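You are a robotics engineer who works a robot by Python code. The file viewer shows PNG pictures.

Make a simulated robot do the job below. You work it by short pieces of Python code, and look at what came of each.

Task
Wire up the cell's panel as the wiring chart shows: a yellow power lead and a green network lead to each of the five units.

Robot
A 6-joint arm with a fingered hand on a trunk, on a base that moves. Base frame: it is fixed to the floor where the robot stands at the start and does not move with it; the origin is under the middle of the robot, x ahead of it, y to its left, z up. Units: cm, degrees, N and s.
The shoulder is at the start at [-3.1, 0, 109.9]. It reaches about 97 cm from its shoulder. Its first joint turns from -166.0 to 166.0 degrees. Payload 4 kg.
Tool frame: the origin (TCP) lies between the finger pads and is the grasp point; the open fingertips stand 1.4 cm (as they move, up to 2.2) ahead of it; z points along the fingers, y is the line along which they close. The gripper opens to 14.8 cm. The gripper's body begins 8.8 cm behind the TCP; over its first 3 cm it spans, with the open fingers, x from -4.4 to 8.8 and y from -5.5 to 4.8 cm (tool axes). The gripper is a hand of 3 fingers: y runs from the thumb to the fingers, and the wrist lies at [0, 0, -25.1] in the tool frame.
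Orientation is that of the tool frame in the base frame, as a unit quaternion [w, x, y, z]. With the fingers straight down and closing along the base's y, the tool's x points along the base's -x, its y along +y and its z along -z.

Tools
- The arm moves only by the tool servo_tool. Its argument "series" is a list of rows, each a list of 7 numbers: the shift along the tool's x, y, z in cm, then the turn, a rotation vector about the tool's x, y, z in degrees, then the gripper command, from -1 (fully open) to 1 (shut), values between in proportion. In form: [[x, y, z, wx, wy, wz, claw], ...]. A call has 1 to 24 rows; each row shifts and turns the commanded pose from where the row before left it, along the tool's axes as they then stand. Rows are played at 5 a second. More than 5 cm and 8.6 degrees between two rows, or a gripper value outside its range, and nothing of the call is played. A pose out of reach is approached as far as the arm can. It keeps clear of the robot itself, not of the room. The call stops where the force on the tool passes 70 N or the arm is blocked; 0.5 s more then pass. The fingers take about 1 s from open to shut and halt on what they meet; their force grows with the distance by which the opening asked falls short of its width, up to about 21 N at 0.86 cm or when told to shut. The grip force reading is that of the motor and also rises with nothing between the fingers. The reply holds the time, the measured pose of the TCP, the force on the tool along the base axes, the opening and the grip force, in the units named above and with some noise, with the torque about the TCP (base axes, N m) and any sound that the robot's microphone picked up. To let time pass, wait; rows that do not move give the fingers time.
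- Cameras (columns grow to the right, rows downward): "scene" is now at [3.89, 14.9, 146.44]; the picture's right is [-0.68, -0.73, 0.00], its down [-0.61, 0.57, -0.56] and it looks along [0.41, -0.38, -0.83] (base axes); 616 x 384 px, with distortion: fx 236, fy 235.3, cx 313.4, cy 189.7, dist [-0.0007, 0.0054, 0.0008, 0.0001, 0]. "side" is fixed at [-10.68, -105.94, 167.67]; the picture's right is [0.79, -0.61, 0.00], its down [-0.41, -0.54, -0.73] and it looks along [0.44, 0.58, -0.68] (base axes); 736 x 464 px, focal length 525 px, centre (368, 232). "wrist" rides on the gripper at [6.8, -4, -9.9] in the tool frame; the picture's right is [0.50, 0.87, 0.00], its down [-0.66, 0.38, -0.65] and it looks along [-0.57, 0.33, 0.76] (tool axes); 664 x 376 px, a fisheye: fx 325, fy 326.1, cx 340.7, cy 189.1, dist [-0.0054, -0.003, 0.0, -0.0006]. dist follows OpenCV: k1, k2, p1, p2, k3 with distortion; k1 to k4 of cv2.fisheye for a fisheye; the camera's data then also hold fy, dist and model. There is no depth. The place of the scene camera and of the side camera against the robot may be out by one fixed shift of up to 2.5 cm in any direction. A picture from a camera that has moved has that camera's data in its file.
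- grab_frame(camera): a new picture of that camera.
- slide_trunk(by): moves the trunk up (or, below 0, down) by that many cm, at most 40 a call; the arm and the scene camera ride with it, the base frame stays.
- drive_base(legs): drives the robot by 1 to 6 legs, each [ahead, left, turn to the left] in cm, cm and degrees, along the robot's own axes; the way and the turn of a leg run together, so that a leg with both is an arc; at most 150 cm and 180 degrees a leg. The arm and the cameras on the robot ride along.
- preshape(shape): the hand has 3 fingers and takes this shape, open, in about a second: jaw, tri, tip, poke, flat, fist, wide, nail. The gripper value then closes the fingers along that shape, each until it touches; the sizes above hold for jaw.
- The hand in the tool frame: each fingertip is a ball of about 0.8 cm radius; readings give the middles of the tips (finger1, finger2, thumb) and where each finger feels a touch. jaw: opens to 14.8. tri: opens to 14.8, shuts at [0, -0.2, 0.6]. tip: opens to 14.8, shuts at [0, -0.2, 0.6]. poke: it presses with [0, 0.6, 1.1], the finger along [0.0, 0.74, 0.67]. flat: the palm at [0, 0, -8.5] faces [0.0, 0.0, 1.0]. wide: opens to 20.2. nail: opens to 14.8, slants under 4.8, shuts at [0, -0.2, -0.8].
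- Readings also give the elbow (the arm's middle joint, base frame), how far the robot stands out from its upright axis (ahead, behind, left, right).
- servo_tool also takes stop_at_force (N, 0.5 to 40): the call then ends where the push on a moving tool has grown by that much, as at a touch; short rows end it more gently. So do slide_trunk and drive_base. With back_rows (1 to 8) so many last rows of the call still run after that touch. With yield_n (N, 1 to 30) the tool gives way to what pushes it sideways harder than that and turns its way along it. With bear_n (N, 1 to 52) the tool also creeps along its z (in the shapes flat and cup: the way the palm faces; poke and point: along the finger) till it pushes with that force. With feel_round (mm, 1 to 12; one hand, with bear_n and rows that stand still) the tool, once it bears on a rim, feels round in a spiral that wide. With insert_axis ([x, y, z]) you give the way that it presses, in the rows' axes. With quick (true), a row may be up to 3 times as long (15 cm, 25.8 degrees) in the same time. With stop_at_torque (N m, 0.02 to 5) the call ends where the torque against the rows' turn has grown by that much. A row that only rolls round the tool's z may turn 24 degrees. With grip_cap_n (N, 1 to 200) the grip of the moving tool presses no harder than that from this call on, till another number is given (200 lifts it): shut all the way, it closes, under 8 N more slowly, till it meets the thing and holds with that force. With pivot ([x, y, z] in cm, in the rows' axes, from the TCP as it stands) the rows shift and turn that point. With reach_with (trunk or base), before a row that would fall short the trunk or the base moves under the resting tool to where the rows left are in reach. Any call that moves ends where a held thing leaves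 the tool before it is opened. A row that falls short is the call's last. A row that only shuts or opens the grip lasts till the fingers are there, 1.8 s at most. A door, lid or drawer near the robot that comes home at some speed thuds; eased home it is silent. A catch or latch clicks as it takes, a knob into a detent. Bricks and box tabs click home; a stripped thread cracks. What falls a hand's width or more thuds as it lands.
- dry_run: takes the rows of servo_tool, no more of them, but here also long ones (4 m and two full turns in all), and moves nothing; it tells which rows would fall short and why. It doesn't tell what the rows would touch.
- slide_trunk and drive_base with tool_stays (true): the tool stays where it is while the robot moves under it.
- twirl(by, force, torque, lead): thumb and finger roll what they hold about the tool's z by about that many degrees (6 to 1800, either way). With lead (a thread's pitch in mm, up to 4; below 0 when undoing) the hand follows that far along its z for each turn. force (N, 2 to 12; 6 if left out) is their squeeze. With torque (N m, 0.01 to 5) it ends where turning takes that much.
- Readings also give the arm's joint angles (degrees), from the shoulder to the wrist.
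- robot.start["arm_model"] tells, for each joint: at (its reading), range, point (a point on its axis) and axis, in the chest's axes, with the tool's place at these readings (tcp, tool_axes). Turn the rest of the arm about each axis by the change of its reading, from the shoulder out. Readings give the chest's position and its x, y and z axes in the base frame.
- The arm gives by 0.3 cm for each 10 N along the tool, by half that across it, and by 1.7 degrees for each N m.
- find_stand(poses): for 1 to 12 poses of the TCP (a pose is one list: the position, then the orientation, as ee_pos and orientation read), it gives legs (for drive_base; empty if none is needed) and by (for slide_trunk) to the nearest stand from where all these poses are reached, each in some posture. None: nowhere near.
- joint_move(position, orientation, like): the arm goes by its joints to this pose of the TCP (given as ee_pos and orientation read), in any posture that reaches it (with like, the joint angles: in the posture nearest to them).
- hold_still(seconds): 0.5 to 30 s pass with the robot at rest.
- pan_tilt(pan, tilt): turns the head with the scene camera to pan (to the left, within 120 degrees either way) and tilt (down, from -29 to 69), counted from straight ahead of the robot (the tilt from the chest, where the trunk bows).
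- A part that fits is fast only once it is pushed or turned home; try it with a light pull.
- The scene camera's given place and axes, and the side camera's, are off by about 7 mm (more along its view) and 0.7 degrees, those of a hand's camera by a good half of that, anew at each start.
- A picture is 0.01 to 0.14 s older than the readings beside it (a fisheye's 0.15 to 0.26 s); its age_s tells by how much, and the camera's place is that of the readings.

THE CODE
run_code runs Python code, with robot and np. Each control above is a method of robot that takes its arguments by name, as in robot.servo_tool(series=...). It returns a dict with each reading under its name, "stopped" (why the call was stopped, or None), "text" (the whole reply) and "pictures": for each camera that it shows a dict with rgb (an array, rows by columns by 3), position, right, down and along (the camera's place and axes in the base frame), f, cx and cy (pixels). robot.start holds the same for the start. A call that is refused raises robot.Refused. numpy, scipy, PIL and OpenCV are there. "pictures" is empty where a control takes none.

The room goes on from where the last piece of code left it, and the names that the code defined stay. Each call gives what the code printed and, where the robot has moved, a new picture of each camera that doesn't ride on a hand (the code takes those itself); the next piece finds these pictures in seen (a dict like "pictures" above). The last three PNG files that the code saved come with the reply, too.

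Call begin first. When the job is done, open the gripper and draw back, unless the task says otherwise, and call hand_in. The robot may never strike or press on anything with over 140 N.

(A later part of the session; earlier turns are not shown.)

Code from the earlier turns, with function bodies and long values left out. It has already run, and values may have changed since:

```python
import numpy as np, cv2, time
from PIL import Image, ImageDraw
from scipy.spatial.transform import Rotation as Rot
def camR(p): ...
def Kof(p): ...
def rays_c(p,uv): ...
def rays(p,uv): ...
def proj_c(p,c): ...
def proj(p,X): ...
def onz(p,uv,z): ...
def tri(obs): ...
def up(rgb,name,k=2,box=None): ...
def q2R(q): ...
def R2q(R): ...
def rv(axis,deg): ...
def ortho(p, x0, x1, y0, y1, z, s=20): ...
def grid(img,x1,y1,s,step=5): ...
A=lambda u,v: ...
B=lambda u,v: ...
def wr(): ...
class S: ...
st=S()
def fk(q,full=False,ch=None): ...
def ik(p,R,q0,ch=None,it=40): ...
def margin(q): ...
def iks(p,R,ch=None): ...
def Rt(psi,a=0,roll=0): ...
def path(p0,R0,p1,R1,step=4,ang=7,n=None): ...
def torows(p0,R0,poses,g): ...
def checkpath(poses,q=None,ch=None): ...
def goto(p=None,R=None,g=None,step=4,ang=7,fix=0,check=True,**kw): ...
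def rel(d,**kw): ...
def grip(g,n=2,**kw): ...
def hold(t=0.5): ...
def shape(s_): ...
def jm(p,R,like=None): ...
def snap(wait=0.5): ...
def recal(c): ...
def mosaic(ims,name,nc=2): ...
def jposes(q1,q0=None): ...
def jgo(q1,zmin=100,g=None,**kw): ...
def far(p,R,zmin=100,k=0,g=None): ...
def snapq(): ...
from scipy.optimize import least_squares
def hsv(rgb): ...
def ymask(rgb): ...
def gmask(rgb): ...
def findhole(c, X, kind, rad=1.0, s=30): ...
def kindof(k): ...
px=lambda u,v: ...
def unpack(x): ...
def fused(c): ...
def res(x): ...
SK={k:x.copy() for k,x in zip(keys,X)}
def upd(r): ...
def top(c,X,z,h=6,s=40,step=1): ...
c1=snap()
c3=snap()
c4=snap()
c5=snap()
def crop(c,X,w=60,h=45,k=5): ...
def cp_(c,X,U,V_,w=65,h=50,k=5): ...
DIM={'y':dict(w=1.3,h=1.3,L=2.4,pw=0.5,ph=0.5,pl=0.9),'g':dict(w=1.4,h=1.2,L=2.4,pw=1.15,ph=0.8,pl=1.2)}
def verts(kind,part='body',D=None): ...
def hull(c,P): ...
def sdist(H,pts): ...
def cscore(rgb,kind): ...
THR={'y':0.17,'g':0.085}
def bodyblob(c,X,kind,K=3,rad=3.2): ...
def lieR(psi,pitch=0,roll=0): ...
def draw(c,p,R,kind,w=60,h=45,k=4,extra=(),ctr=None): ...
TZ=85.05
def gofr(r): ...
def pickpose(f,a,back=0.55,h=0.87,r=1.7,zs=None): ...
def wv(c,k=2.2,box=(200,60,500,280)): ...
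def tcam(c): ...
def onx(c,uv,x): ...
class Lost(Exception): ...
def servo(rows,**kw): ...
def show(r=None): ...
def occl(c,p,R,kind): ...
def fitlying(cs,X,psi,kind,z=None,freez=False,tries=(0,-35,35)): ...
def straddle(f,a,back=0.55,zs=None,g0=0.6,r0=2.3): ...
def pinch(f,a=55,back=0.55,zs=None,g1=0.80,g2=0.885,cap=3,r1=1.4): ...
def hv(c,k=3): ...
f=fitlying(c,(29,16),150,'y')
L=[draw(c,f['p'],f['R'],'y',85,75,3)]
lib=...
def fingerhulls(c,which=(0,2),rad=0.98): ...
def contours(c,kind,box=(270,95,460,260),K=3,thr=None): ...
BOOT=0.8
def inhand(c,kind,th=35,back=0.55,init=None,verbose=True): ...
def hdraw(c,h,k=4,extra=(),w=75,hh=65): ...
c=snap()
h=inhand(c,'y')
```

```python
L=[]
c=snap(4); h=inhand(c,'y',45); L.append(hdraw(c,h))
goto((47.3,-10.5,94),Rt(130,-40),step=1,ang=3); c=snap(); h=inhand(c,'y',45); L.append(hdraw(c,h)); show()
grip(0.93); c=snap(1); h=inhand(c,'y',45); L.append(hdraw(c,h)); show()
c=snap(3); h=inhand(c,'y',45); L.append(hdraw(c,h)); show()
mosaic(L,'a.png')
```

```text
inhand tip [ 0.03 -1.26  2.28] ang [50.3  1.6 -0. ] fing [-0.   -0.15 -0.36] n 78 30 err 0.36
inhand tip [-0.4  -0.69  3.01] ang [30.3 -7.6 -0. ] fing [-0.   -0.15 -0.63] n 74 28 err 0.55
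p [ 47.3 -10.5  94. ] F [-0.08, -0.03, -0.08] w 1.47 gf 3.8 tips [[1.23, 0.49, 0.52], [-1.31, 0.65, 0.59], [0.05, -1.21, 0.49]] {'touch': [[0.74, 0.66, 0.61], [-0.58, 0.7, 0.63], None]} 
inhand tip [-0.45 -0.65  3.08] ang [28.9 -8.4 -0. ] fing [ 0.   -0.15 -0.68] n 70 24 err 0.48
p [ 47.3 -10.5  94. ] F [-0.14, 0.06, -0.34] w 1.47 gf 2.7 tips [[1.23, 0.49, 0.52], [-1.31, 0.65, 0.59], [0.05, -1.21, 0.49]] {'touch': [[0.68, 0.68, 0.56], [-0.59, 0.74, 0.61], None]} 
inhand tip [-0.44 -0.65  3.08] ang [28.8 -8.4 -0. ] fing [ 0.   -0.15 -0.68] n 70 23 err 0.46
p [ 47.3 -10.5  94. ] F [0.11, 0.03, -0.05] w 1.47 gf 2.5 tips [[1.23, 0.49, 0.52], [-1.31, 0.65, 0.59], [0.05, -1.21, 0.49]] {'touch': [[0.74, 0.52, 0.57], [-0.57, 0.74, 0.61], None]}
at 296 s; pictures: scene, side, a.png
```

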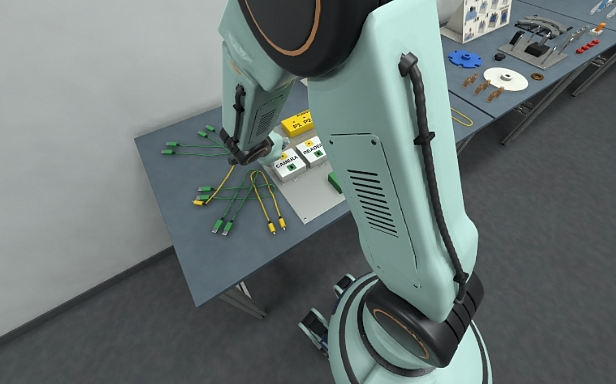

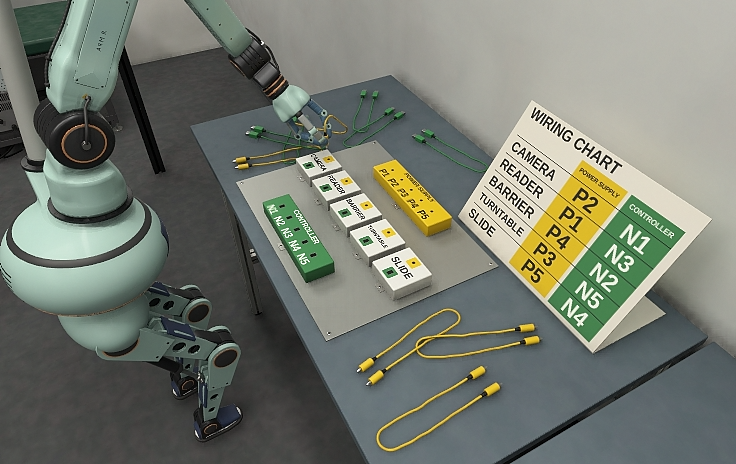

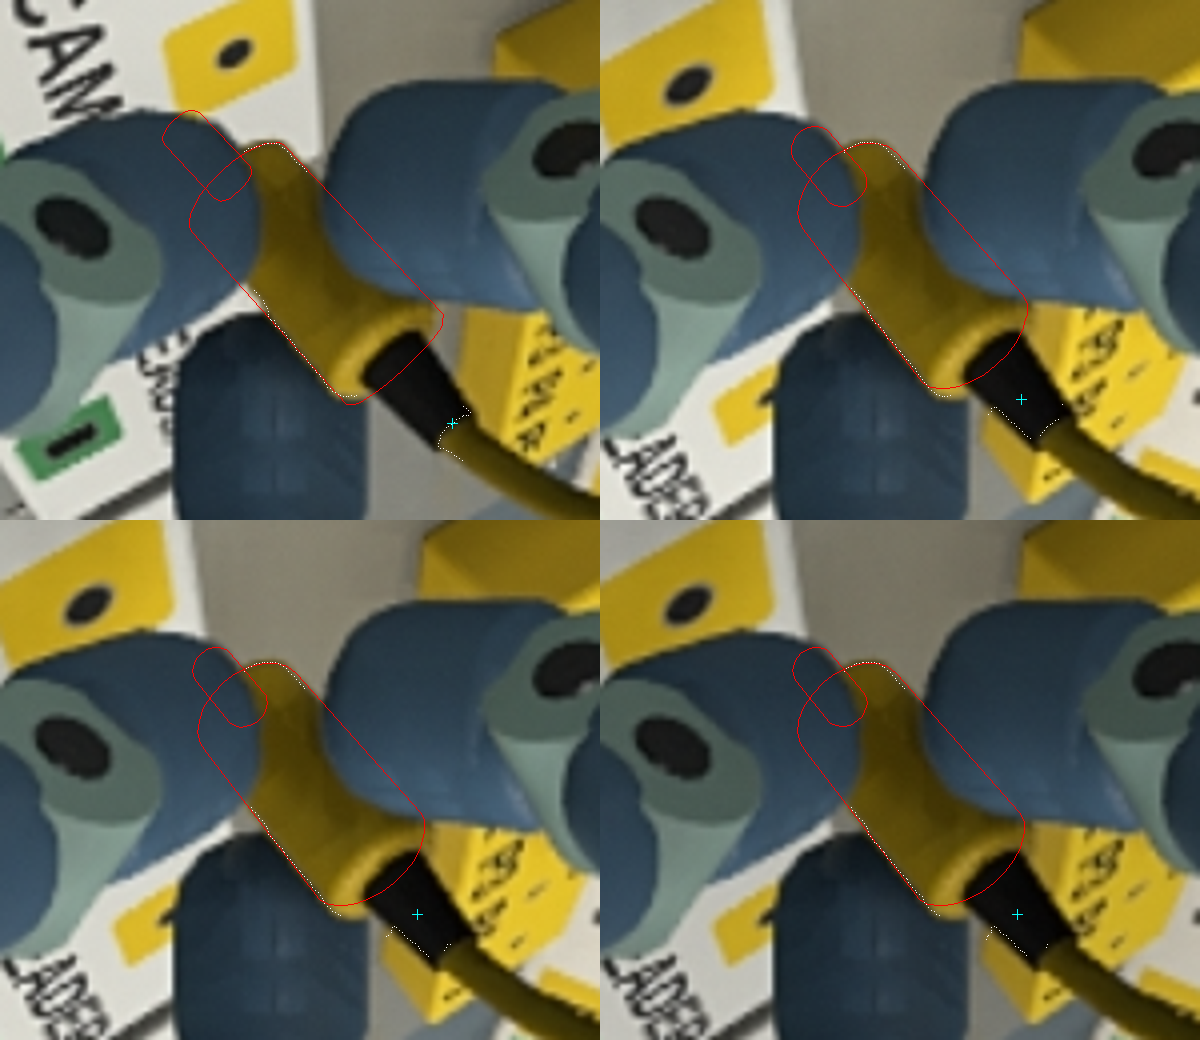

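```python
lib=r'''
def ringv(r,z,n=20):
    a=np.linspace(0,2*np.pi,n,endpoint=False); return np.c_[r*np.cos(a),r*np.sin(a),np.full(n,z)]
def parts(kind,D):
    L=D['L']/2
    return dict(body=verts(kind,'body',D),pin=verts(kind,'pin',D),boot=np.vstack([ringv(D['b0'],-L),ringv(D['b1'],-L-D['bl'])]),stub=np.vstack([ringv(D['cr'],-L-D['bl']),ringv(D['cr'],-L-D['bl']-0.8)]))
def hsamples(H,sp=1.0):
    a=H; b=np.roll(H,-1,0); l=np.linalg.norm(b-a,axis=1); cum=np.r_[0,np.cumsum(l)]; s_=np.arange(0,cum[-1],sp); i=np.searchsorted(cum,s_,'right')-1
    e=(b-a)[i]/(l[i,None]+1e-9); P=a[i]+e*(s_-cum[i])[:,None]; n=np.c_[e[:,1],-e[:,0]]
    if ((H.mean(0)-P)*n).sum(1).mean()>0: n=-n
    return P,n
def edgefind(rgb,P,n,what,rng):
    ts=np.arange(-rng-3,rng+3.01,0.25); Q=P[:,None,:]+n[:,None,:]*ts[None,:,None]
    pr=cv2.remap(rgb.astype(np.float32),Q[...,0].astype(np.float32),Q[...,1].astype(np.float32),cv2.INTER_LINEAR)
    if what=='dark':
        v=pr.max(2); ins=(v<52)&(pr[...,2]-pr[...,0]<5); sig=-v
    else:
        sc_=cscore(pr,what); ins=sc_>THR[what]*1.15
        sig=(np.minimum(pr[...,0],pr[...,1])-pr[...,2]) if what=='y' else (pr[...,1]-np.maximum(pr[...,0],pr[...,2]))
    out=[]; k=7
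    for j in range(len(P)):
        idx=np.where(ins[j,:-1]&~ins[j,1:])[0]; idx=[i for i in idx if abs(ts[i])<=rng and ins[j,max(0,i-8):i+1].all() and not ins[j,i+1:i+7].any()]
        if not idx: continue
        i=min(idx,key=lambda i:abs(ts[i])); lo,hi=max(0,i-k),min(len(ts)-1,i+k+1); sg=sig[j,lo:hi+1]; a,b=sg[0],sg[-1]
        if a-b<10: continue
        cr=np.where((sg[:-1]>=(a+b)/2)&(sg[1:]<(a+b)/2))[0]
        if len(cr)==0: continue
        m=cr[np.argmin(np.abs(cr+lo-i))]; t=ts[lo+m]+0.25*(sg[m]-(a+b)/2)/(sg[m]-sg[m+1]); out.append(P[j]+n[j]*t)
    return np.array(out).reshape(-1,2)
def plugedges(cam,p,R,kind,D,occ,rng):
    pt=parts(kind,D); H={k:hull(cam,v@R.T+p) for k,v in pt.items()}; fromrear=(cam['position']-p)@R[:,2]<-D['L']/2; fromfront=(cam['position']-p)@R[:,2]>D['L']/2
    E={}
    for k,what in(('body',kind),('boot','dark'),('stub',kind)):
        P,n=hsamples(H[k]); ok=np.ones(len(P),bool)
        for O in occ: ok&=sdist(O,P)>1.5
        if k=='body':
            ok&=sdist(H['boot'],P)>2
            if fromfront or kind=='g': ok&=sdist(H['pin'],P)>(1.5 if fromfront else -0.5)
        if k=='boot':
            ok&=sdist(H['stub'],P)>1.5
            if not fromrear: ok&=sdist(H['body'],P)>1.5
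        if k=='stub': ok&=np.linalg.norm(P-proj(cam,p-R[:,2]*(D['L']/2+D['bl']))[0],axis=1)<0.27*cam['f']/np.linalg.norm(p-cam['position'])
        if k=='stub' and not fromrear: ok&=sdist(H['boot'],P)>0.5
        E[k]=edgefind(cam['rgb'],P[ok],n[ok],what,rng) if ok.any() else np.zeros((0,2))
    return E
def edgeres(cam,p,R,kind,D,E):
    pt=parts(kind,D); return np.concatenate([sdist(hull(cam,pt[k]@R.T+p),E[k]) for k in E if len(E[k])]+[np.zeros(0)])
def draw(c,p,R,kind,w=60,h=45,k=4,extra=(),ctr=None,E=None):
    u,v=np.round(proj(c,p if ctr is None else ctr)[0]).astype(int); im=up(c['rgb'],None,k,(u-w,v-h,u+w,v+h)); d=ImageDraw.Draw(im)
    T=lambda H:[((a+.5-u+w)*k,(b+.5-v+h)*k) for a,b in H]; pt=parts(kind,DIM[kind])
    for part in('body','pin','boot'):
        H=T(hull(c,pt[part]@R.T+p)); d.line(H+H[:1],fill=(255,0,0))
    for X in extra:
        (a,b),=T(proj(c,X)); d.line([(a-5,b),(a+5,b)],fill=(0,255,255)); d.line([(a,b-5),(a,b+5)],fill=(0,255,255))
    if E:
        for e in E.values():
            for q in T(e): d.point(q,fill=(255,255,255))
    return im
'''
open('lib12.py','w').write(lib); exec(lib)
DIM={'y':dict(w=1.3,h=1.3,L=2.6,pw=0.5,ph=0.5,pl=0.95,b0=.42,b1=.28,bl=1.0,cr=.2),'g':dict(w=1.4,h=1.2,L=2.6,pw=1.15,ph=0.8,pl=1.2,b0=.42,b1=.28,bl=1.0,cr=.2)}
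chand=c
def calib(cs,X,psi,kind,names,zfree):
    f=fitlying(cs[0],X,psi,kind); x=np.r_[f['p'],f['psi'],0,[DIM[kind][n] for n in names]]
    def un(x):
        D=dict(DIM[kind]); D.update(zip(names,x[5:]))
        if kind=='y': D['h']=D['w']
        return x[:3],lieR(x[3],x[4]),D
    for rng in(5,3,2,2):
        p,R,D=un(x); Es=[plugedges(c,p,R,kind,D,[],rng) for c in cs]
        fn=lambda x:np.concatenate([edgeres(c,*un(x)[:2],kind,un(x)[2],E) for c,E in zip(cs,Es)]+[[(x[2]-TZ-un(x)[2]['h']/2)*(0.01 if zfree else 300),x[4]*3]])
        s_=least_squares(fn,x,loss='soft_l1',f_scale=.3,diff_step=1e-6); x=s_.x
    print(x[:5],dict(zip(names,np.round(x[5:],3).tolist())),'err',np.median(np.abs(s_.fun)),len(s_.fun)); p,R,D=un(x); old=DIM[kind]; DIM[kind]=D
    out=[draw(c,p,R,kind,55,55,4,E=E) for c,E in zip(cs,Es)]; DIM[kind]=old; return out
L=calib([c1],(30.2,1.7),160,'y',['w','L','b0','b1','bl'],False)
L+=calib([c3,c4,c5],(39.3,13.5),120,'g',['w','h','L','b0','b1','bl'],True)
L+=calib([c4,c5],(42,14.8),120,'g',['w','h','L','b0','b1','bl'],True)
mosaic(L,'a.png',3)
```

```text
[ 30.24   1.56  85.69 158.35  -0.  ] {'w': 1.279, 'L': 2.533, 'b0': 0.408, 'b1': 0.301, 'bl': 1.033} err 0.16483701866928868 157
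[ 39.27  13.54  85.67 120.73  -0.  ] {'w': 1.421, 'h': 1.252, 'L': 2.51, 'b0': 0.412, 'b1': 0.279, 'bl': 1.018} err 0.3108391176239196 474
[ 42.15  14.86  85.52 118.86   0.07] {'w': 1.472, 'h': 1.217, 'L': 2.534, 'b0': 0.421, 'b1': 0.182, 'bl': 1.754} err 0.10400009517574915 302
at 296 s; pictures: a.png
```

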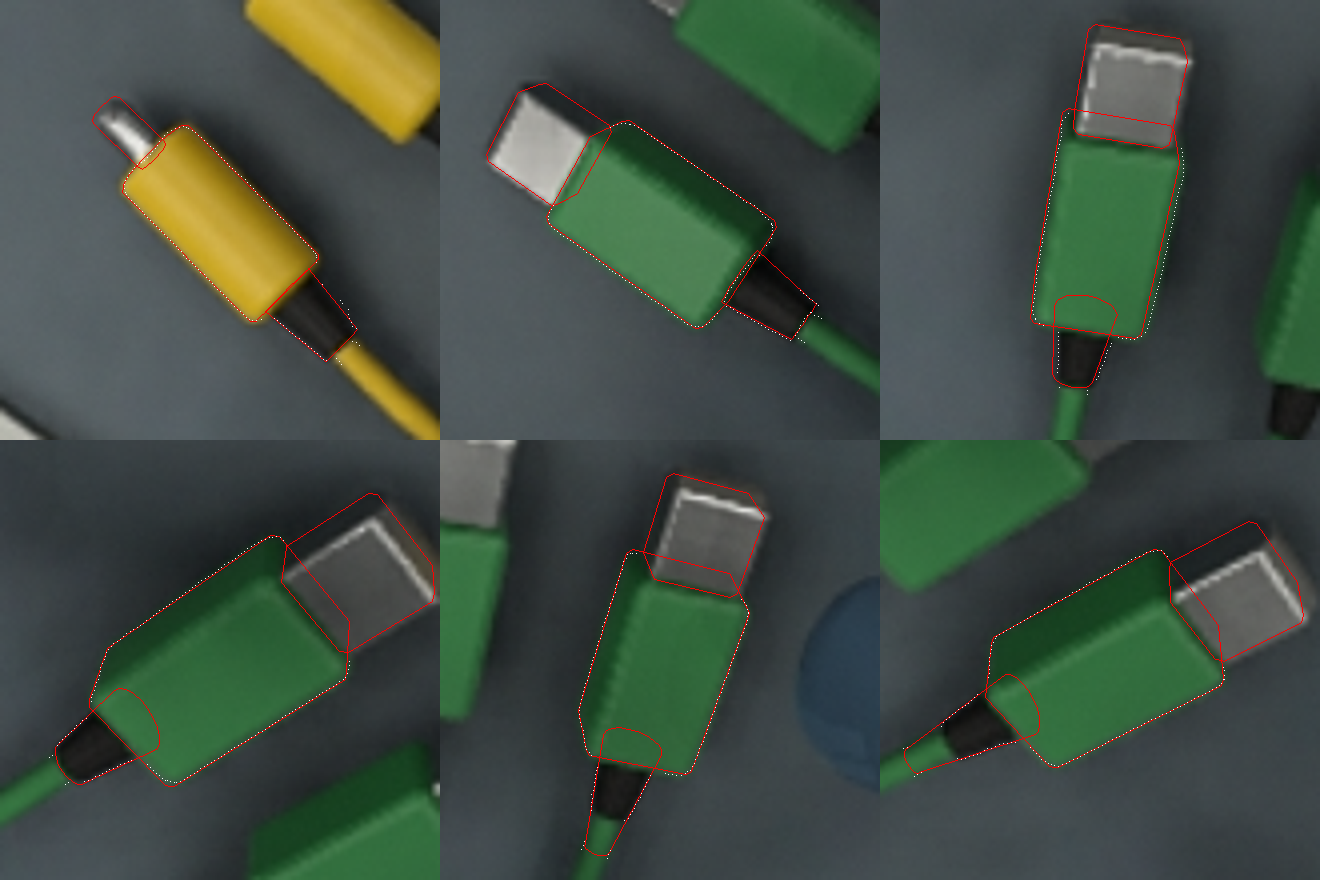

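```python
TZ=85.0
DIM={'y':dict(w=1.3,h=1.3,L=2.55,pw=0.52,ph=0.52,pl=0.97,b0=.415,b1=.295,bl=1.03,cr=.2),'g':dict(w=1.45,h=1.22,L=2.53,pw=1.15,ph=0.8,pl=1.28,b0=.415,b1=.285,bl=1.02,cr=.19)}
lib=r'''
def inhand(cs,kind,th=38,back=0.55,verbose=True,x0=None):
    if isinstance(cs,dict): cs=[cs]
    D=DIM[kind]; c=cs[0]; cts=[tcam(c) for c in cs]; occ=fingerhulls(c)
    m=(c['tips'][0]+c['tips'][1])/2; R0=rv([1,0,0],th); p0=m+R0@[0,0.1,back]; L=D['L']/2
    un=lambda x:(p0+x[:3],R0@Rot.from_rotvec(np.radians(x[3:6])).as_matrix())
    def f(x,Es):
        p,R=un(x); l=R.T@(m-p)
        pri=[l[0]/0.02,(l[1]+0.1)/0.25,(l[2]+back)/0.6,x[3]/25,x[4]/(8 if kind=='y' else 5),x[5]/(0.01 if kind=='y' else 5)]
        return np.concatenate([edgeres(ct,p,R,kind,D,E)*.6 for ct,E in zip(cts,Es)]+[pri])
    best=None
    for ini in ([x0] if x0 is not None else [np.zeros(6),np.r_[0,0,0,10,0,0.],np.r_[0,0,0,-10,0,0.],np.r_[R0[:,2]*.35,0,0,0],np.r_[R0[:,2]*-.35,0,0,0]]):
        x=ini.copy()
        for rng in (7,5,3,2):
            p,R=un(x); Es=[plugedges(ct,p,R,kind,D,occ,rng) for ct in cts]
            s_=least_squares(f,x,loss='soft_l1',f_scale=0.3,x_scale=[.1,.1,.1,3,3,3],args=(Es,),max_nfev=15); x=s_.x
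        sc_=np.sum(np.exp(-(s_.fun[:-6]/.6/.6)**2))-np.sum(s_.fun[-6:]**2)
        if best is None or sc_>best[0]: best=(sc_,x,s_,Es)
    _,x,s_,Es=best
    p,R=un(x); tip=p+R[:,2]*(L+D['pl']); err=float(np.median(np.abs(s_.fun[:-6]))/.6)
    if verbose: print('inhand tip',tip,'ang',np.round([th+x[3],x[4],x[5]],1),'fing',R.T@(m-p),'n',[len(e) for e in Es[0].values()],'err %.2f'%err)
    return dict(p=p,R=R,tip=tip,x=x,err=err,E=Es[0],kind=kind,th=th,back=back,n=sum(len(e) for e in Es[0].values()))
def hdraw(c,h,k=4,extra=(),w=75,hh=65):
    ct=tcam(c); ex=[c['tR'].T@(np.array(X)-c['tp']) for X in extra]
    return draw(ct,h['p'],h['R'],h['kind'],w,hh,k,ex,np.array([0,0.2,0.9]),h['E'])
'''
open('lib13.py','w').write(lib); exec(lib)
c=chand; t0_=time.time(); h=inhand(c,'y'); print(time.time()-t0_)
hdraw(c,h,6,[SK['CAMy']]).save('a.png')
```

```text
inhand tip [-0.24 -1.05  2.75] ang [40.3 -4.2  0. ] fing [ 0.   -0.18 -0.49] n [59, 37, 9] err 0.26
0.9835126399993896
at 296 s; pictures: a.png
```

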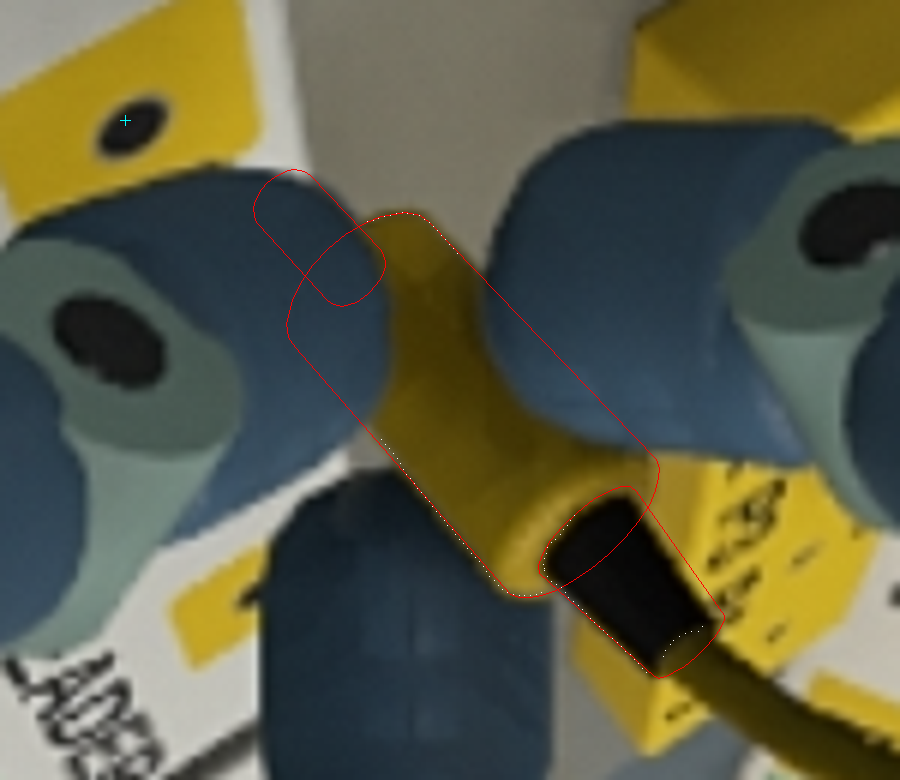

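```python
lib=r'''
SZ=88.8
def plugpose(h,X,psi):
    R=Rt(psi,0)@h['R'].T; return np.array(X,float)-R@h['tip'],R
def tipw(h): return st.p+st.R@h['tip']
def tilt(h): return np.degrees(np.arccos(-(st.R@h['R'][:,2])[2]))
def settle(p,R,n=2,tol=0.035):
    for _ in range(n):
        hold()
        if np.linalg.norm(p-st.p)<tol and np.degrees(Rot.from_matrix(st.R.T@R).magnitude())<0.3: break
        goto(p,R,step=1,ang=3)
def down(d,f=1.5,step=0.05):
    n=max(1,int(round(d/step))); v=st.R.T@np.array([0,0,-d/n])
    return servo([[float(x) for x in v]+[0,0,0,st.g]]*n,stop_at_force=f)
def shift(dw,n=1,**kw):
    v=st.R.T@np.array(dw,float)/n; return servo([[float(x) for x in v]+[0,0,0,st.g]]*n,**kw)
'''
open('lib14.py','w').write(lib); exec(lib)
S_=SK['CAMy']; psi=130
p,R=plugpose(h,S_+[0.0,-1.0,1.0],psi); goto(p,R,step=1,ang=3); settle(p,R)
ca=snap(); h=inhand(ca,'y',x0=h['x']); print(tipw(h)-S_,tilt(h))
down(1.4); print(tipw(h)-S_); show(); cb=snap(); show(); hb=inhand(cb,'y',x0=h['x'])
shift([0,0,0.7])
mosaic([hdraw(ca,h,4,[S_]),hdraw(cb,hb,4,[S_])],'a.png')
```

```text
inhand tip [-0.26 -1.04  2.76] ang [40.4 -4.5  0. ] fing [ 0.   -0.21 -0.49] n [59, 37, 10] err 0.25
[ 0.02 -1.04  0.95] 0.04916595927018787
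[ 0.15 -0.98 -0.09]
p [ 46.83 -12.98  91.54] F [0.4, 0.9, 0.7] w 1.47 gf 3.1 tips [[1.31, 0.6, 0.57], [-1.31, 0.65, 0.59], [0.05, -1.21, 0.49]] {'touch': [[0.73, 0.69, 0.63], [-0.63, 0.66, 0.62], None]} [stop]
p [ 46.83 -12.98  91.54] F [-0.09, 0.32, 0.83] w 1.47 gf 3.1 tips [[1.31, 0.6, 0.57], [-1.31, 0.65, 0.59], [0.05, -1.21, 0.49]] {'touch': [[0.68, 0.77, 0.6], [-0.6, 0.68, 0.56], None]} 
inhand tip [-0.24 -1.01  2.67] ang [40.7 -4.9  0. ] fing [ 0.01 -0.13 -0.42] n [63, 40, 11] err 0.25
at 310 s; pictures: scene, side, a.png
```

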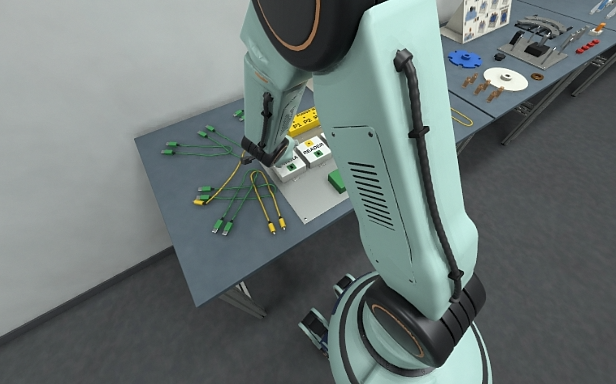

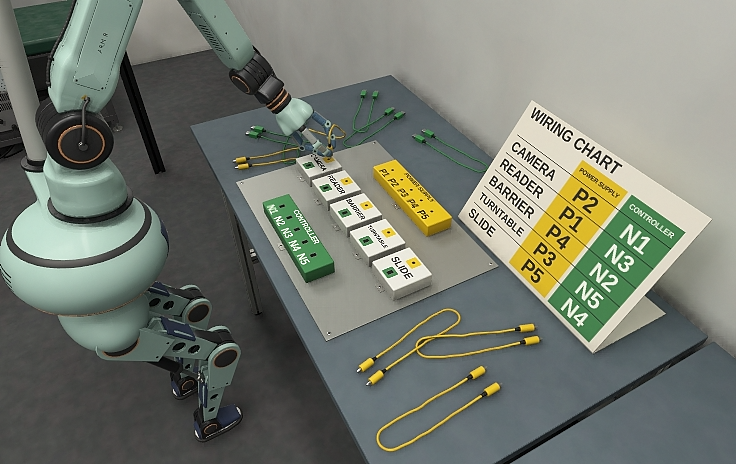

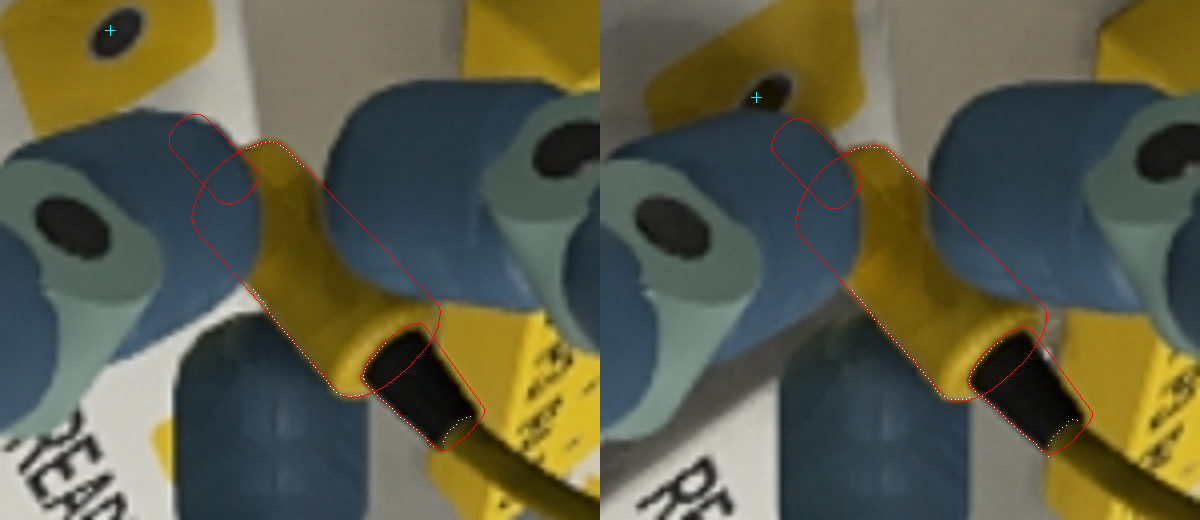

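```python
ca=snap(); h=inhand(ca,'y',x0=h['x'])
p,R=plugpose(h,S_+[0.0,0,0.3],psi); goto(p,R,step=1,ang=3); settle(p,R)
print(tipw(h)-S_,tilt(h))
down(1.3,2.0); print(tipw(h)-S_); show(); cb=snap(); show(); hb=inhand(cb,'y',x0=h['x']); print(tipw(hb)-S_,tilt(hb))
mosaic([hdraw(cb,hb,4,[S_]),crop(robot.grab_frame(camera='side')['pictures']['side'],S_+[.7,.5,3],30,26,10)],'a.png')
```

```text
inhand tip [-0.25 -1.02  2.7 ] ang [40.4 -5.3  0. ] fing [ 0.01 -0.13 -0.45] n [63, 39, 9] err 0.24
[0.04 0.06 0.35] 0.27467751789548267
[-0.05 -0.   -0.18]
p [ 46.61 -12.03  91.38] F [0.5, -0.2, 0.2] w 1.47 gf 3.0 tips [[1.31, 0.6, 0.57], [-1.36, 0.74, 0.52], [0.05, -1.21, 0.49]] {'touch': [[0.76, 0.75, 0.6], [-0.68, 0.78, 0.62], None]} [stop]
p [ 46.65 -12.12  91.42] F [0.02, 0.06, 0.65] w 1.47 gf 3.4 tips [[1.31, 0.6, 0.57], [-1.36, 0.74, 0.52], [0.05, -1.21, 0.49]] {'touch': [[0.64, 0.68, 0.63], [-0.75, 0.69, 0.58], None]} 
inhand tip [-0.24 -1.1   2.63] ang [43.6 -4.4  0. ] fing [ 0.   -0.15 -0.5 ] n [53, 41, 12] err 0.19
[-0.07  0.   -0.14] 3.078076936446718
at 322 s; pictures: scene, side, a.png
```

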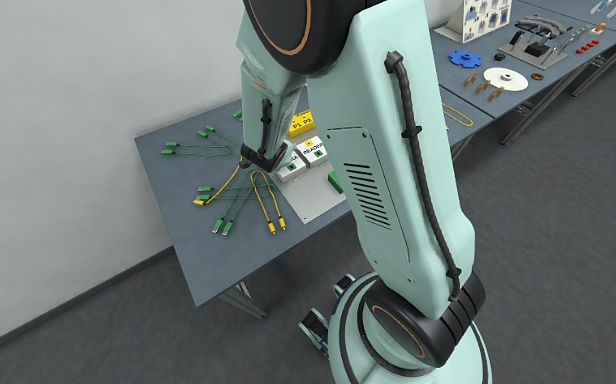

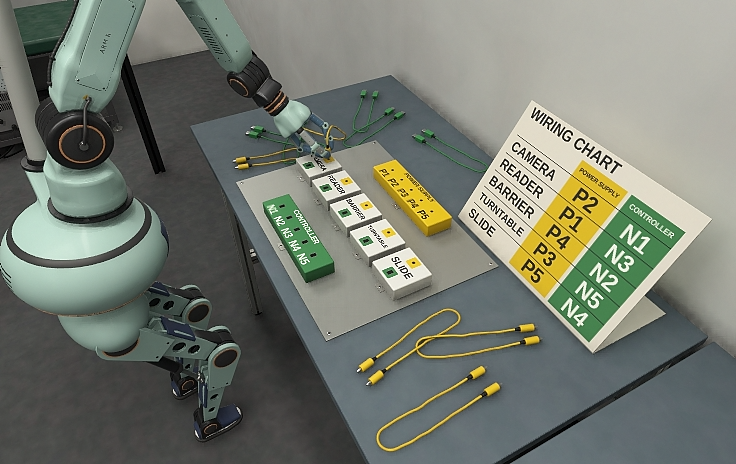

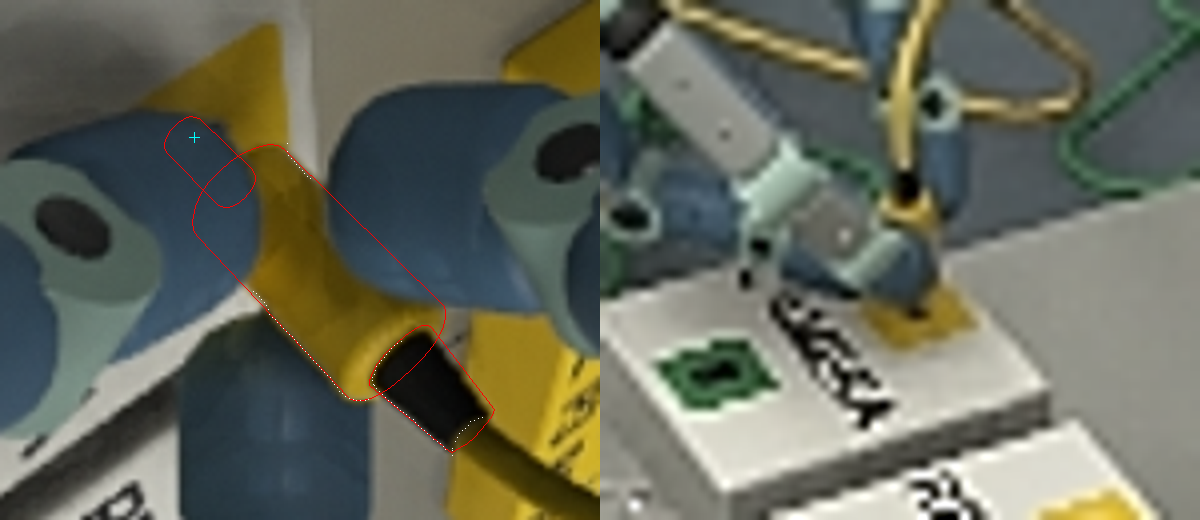

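```python
L=[]
for k in range(4):
    shift([0,0,-0.08]); cb=snap(0.7); hb=inhand(cb,'y',x0=hb['x'],verbose=False); print(st.p,st.r['mean force'],tipw(hb)-S_,'%.1f'%tilt(hb),hb['x']); L.append(hdraw(cb,hb,3,[S_]))
    if st.r['mean force'][2]>2.5: break
mosaic(L,'a.png',2)
```

```text
[ 46.66 -12.07  91.38] [0.1, 0.22, 2.2] [-0.04 -0.01 -0.13] 1.9 [-0.04  0.08 -0.05  4.5  -5.07  0.  ]
[ 46.7  -12.08  91.27] [0.03, 0.39, 2.26] [-0.03 -0.05 -0.18] 2.7 [-0.04  0.15 -0.08  5.31 -5.92  0.  ]
[ 46.71 -12.07  91.19] [-0.12, 0.19, 2.04] [-0.04  0.05 -0.19] 5.5 [-0.03  0.2  -0.11  8.14 -5.02  0.  ]
[ 46.71 -12.05  91.08] [-0.02, 0.14, 1.99] [ 0.    0.04 -0.25] 5.1 [-0.02  0.27 -0.12  7.76 -4.76  0.  ]
at 331 s; pictures: scene, side, a.png
```

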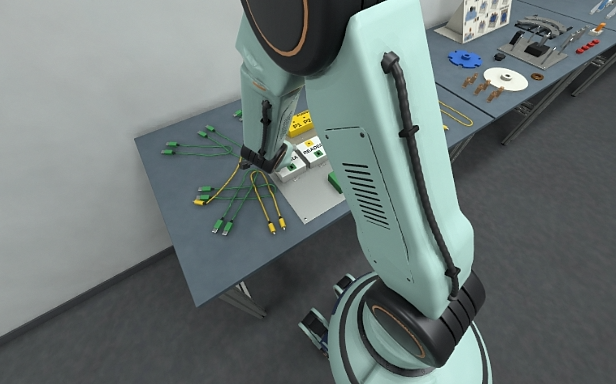

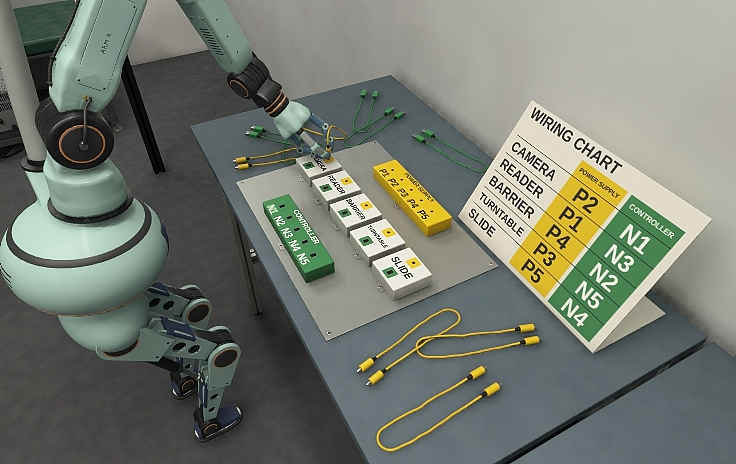

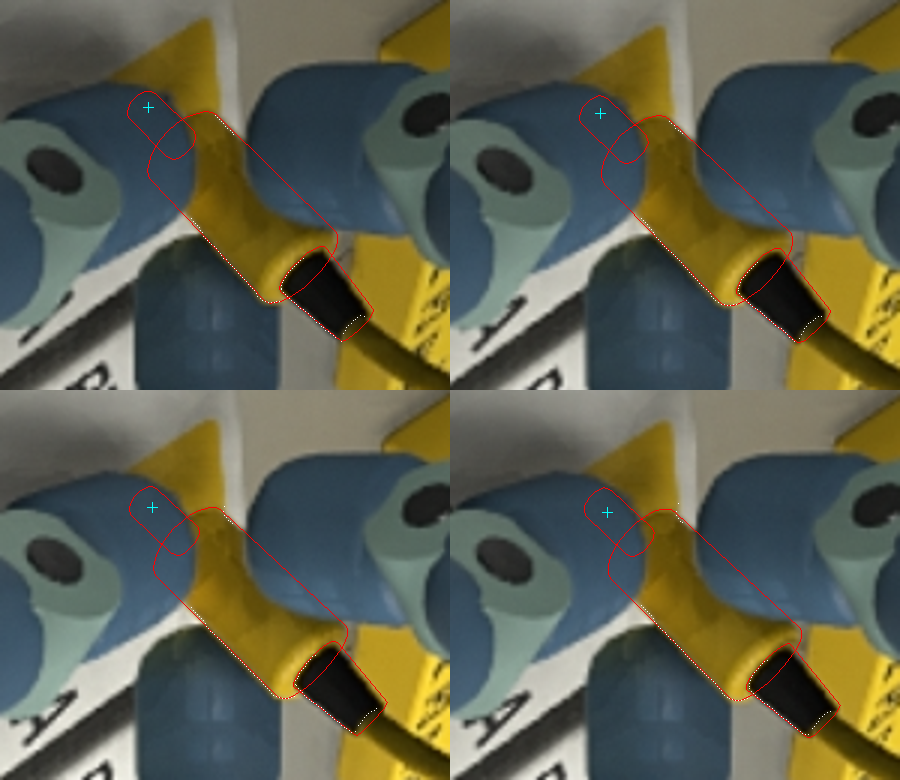

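```python
lib=r'''
def pivot(deg,axis_t,pt_t,dw=(0,0,0),ang=2.0,**kw):
    n=max(1,int(np.ceil(abs(deg)/ang))); pt=np.array(pt_t,float); W=st.p+st.R@pt; ps=[]
    for k in range(1,n+1):
        R=st.R@rv(axis_t,deg*k/n); ps.append((W+np.array(dw)*k/n-R@pt,R))
    m,j,q=checkpath(ps)
    if m<0 or j>45: raise Exception('pivot infeasible')
    return servo(torows(st.p,st.R,ps,st.g),**kw)
def hang(R=None):
    R=st.R if R is None else R; return np.degrees(np.arcsin(-R[2,1]))
'''
open('lib15.py','w').write(lib); exec(lib)
m=(cb['tips'][0]+cb['tips'][1])/2; ax=st.R@hb['R'][:,2]; dw=np.r_[ax[:2]*2.3,0.03]; print(hang(),dw)
pivot(22,[1,0,0],m,dw); cb=snap(); print(hang()); hb=inhand(cb,'y',th=22,back=0.2); print(tipw(hb)-S_,'%.1f'%tilt(hb)); show()
hdraw(cb,hb,5,[S_]).save('a.png')
```

```text
-40.44424924595018 [-0.12  0.17  0.03]
-18.5184411435961
inhand tip [-0.37  0.23  3.11] ang [19.9 -6.5 -0. ] fing [ 0.   -0.47 -0.36] n [62, 42, 21] err 0.37
[ 0.01 -0.19 -0.37] 1.8
p [ 46.6  -11.99  91.36] F [-0.09, -0.1, 0.11] w 1.47 gf 3.1 tips [[1.21, 0.61, 0.5], [-1.36, 0.74, 0.52], [0.05, -1.21, 0.49]] {'touch': [[0.61, 0.72, 0.54], [-0.61, 0.72, 0.62], None]}
at 336 s; pictures: scene, side, a.png
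```

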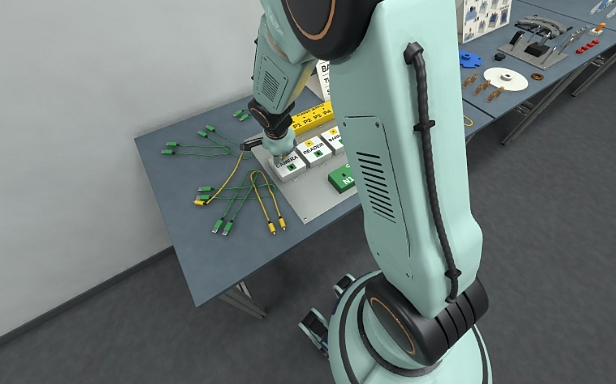

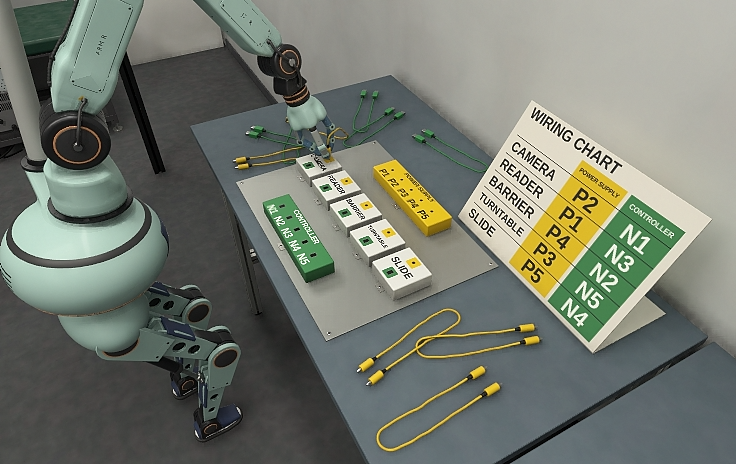

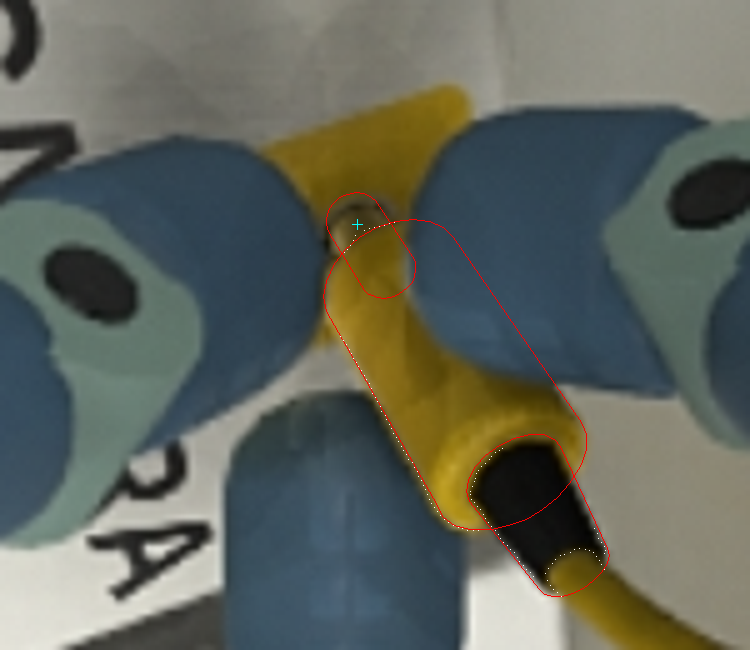

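```python
L=[]
servo([[0,0.05,0,0,0,0,st.g]]*2,grip_cap_n=6); cb=snap(); show(); hb=inhand(cb,'y',th=22,back=0.2); L.append(hdraw(cb,hb,3,[S_]))
for k in range(5):
    shift([0,0,-0.12]); cb=snap(0.7); hb=inhand(cb,'y',22,.2,x0=hb['x'],verbose=False); show(); print(tipw(hb)-S_,'%.1f'%tilt(hb),hb['x']); L.append(hdraw(cb,hb,3,[S_]))
    if tilt(hb)>10: break
mosaic(L,'a.png',3)
```

```text
p [ 46.73 -12.03  91.44] F [0.03, -0.45, 1.22] w 1.13 gf 5.7 tips [[1.26, 0.39, 0.52], [-1.18, 0.49, 0.49], [0.03, -0.73, 0.3]] {'touch': [[0.61, 0.53, 0.48], [-0.58, 0.49, 0.66], None]} 
inhand tip [ 0.49 -1.06  2.69] ang [40.4  9.6 -0. ] fing [-0.   -0.28 -0.43] n [21, 47, 9] err 0.21
p [ 46.72 -12.03  91.38] F [-0.12, -0.49, 1.88] w 1.13 gf 6.0 tips [[1.1, 0.34, 0.49], [-1.18, 0.49, 0.49], [0.03, -0.73, 0.3]] {'touch': [[0.61, 0.5, 0.54], [-0.63, 0.46, 0.59], None]} 
[ 0.08 -0.13 -0.26] 3.0 [-0.03  0.34  0.14 -5.74 -7.02  0.  ]
p [ 46.66 -12.04  91.36] F [-0.13, 0.03, 3.04] w 1.13 gf 6.0 tips [[1.26, 0.28, 0.41], [-1.18, 0.49, 0.49], [0.03, -0.73, 0.3]] {'touch': [[0.5, 0.49, 0.56], [-0.6, 0.44, 0.57], None]} 
[ 0.04 -0.01 -0.16] 2.9 [-0.02  0.32  0.05 -5.9  -6.59  0.  ]
numpy/_core/fromnumeric.py:3860: RuntimeWarning: Mean of empty slice.
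  return _methods._mean(a, axis=axis, dtype=dtype,
numpy/_core/_methods.py:144: RuntimeWarning: invalid value encountered in scalar divide
  ret = ret.dtype.type(ret / rcount)
p [ 46.64 -12.09  91.11] F [0.08, -0.09, 0.35] w 0.93 gf 6.5 tips [[0.7, 0.28, 0.45], [-0.65, 0.33, 0.29], [0.02, -0.92, 0.44]] {} 
[-0.21  0.6  -0.41] 6.2 [ 0.  0. -0. -0.  0. -0.]
p [ 46.62 -12.09  90.92] F [0.01, 0.23, 0.03] w 0.43 gf 0.0 tips [[0.91, 0.5, 0.62], [-0.95, 0.6, 0.57], [0.01, -1.03, 0.6]] {} 
[-0.06  0.35 -0.74] 6.2 [ 0.  0. -0. -0.  0. -0.]
p [ 46.65 -12.07  90.83] F [-0.32, -0.36, -0.21] w 0.43 gf 0.0 tips [[0.91, 0.5, 0.62], [-0.95, 0.6, 0.57], [0.01, -1.03, 0.6]] {} 
[-0.03  0.37 -0.83] 6.2 [ 0.  0. -0. -0.  0. -0.]
at 349 s; pictures: scene, side, a.png
```

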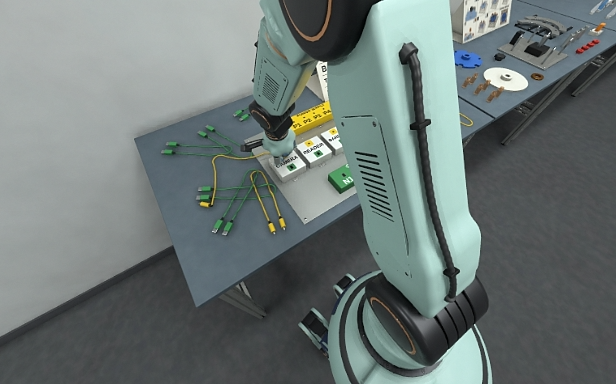

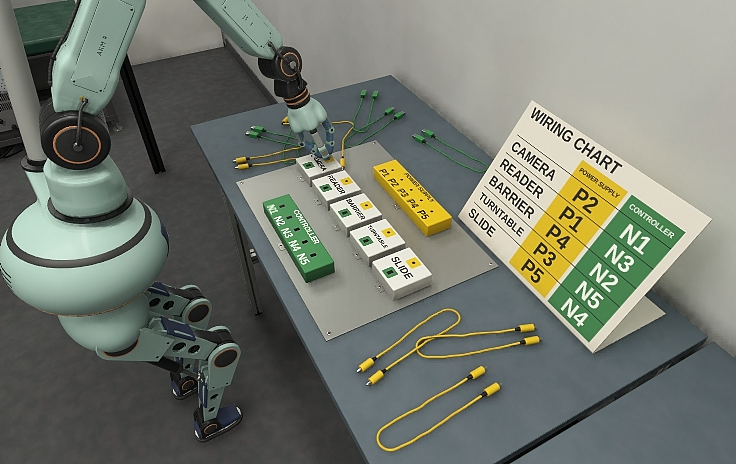

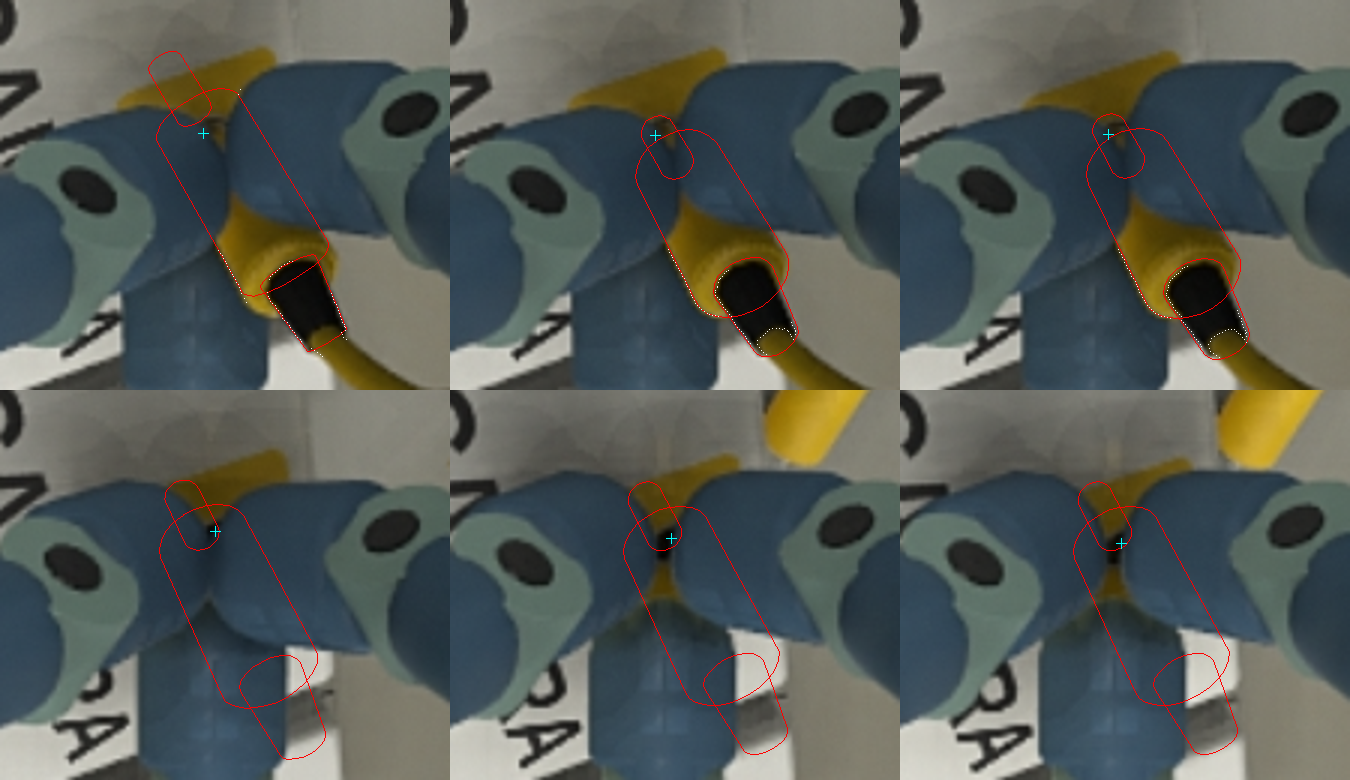

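```python
rel((0,0,6),g=0.6); goto((50,-8,98),Rt(171,20),g=-0.6); ca=snap()
goto((48,8,98),Rt(171,30)); cb=snap()
mosaic([ca['rgb'],cb['rgb']],'a.png')
top(ca,(48,-13),SZ,10,45,2).save('b.png')
```

```text
at 355 s; pictures: scene, side, a.png, b.png
```

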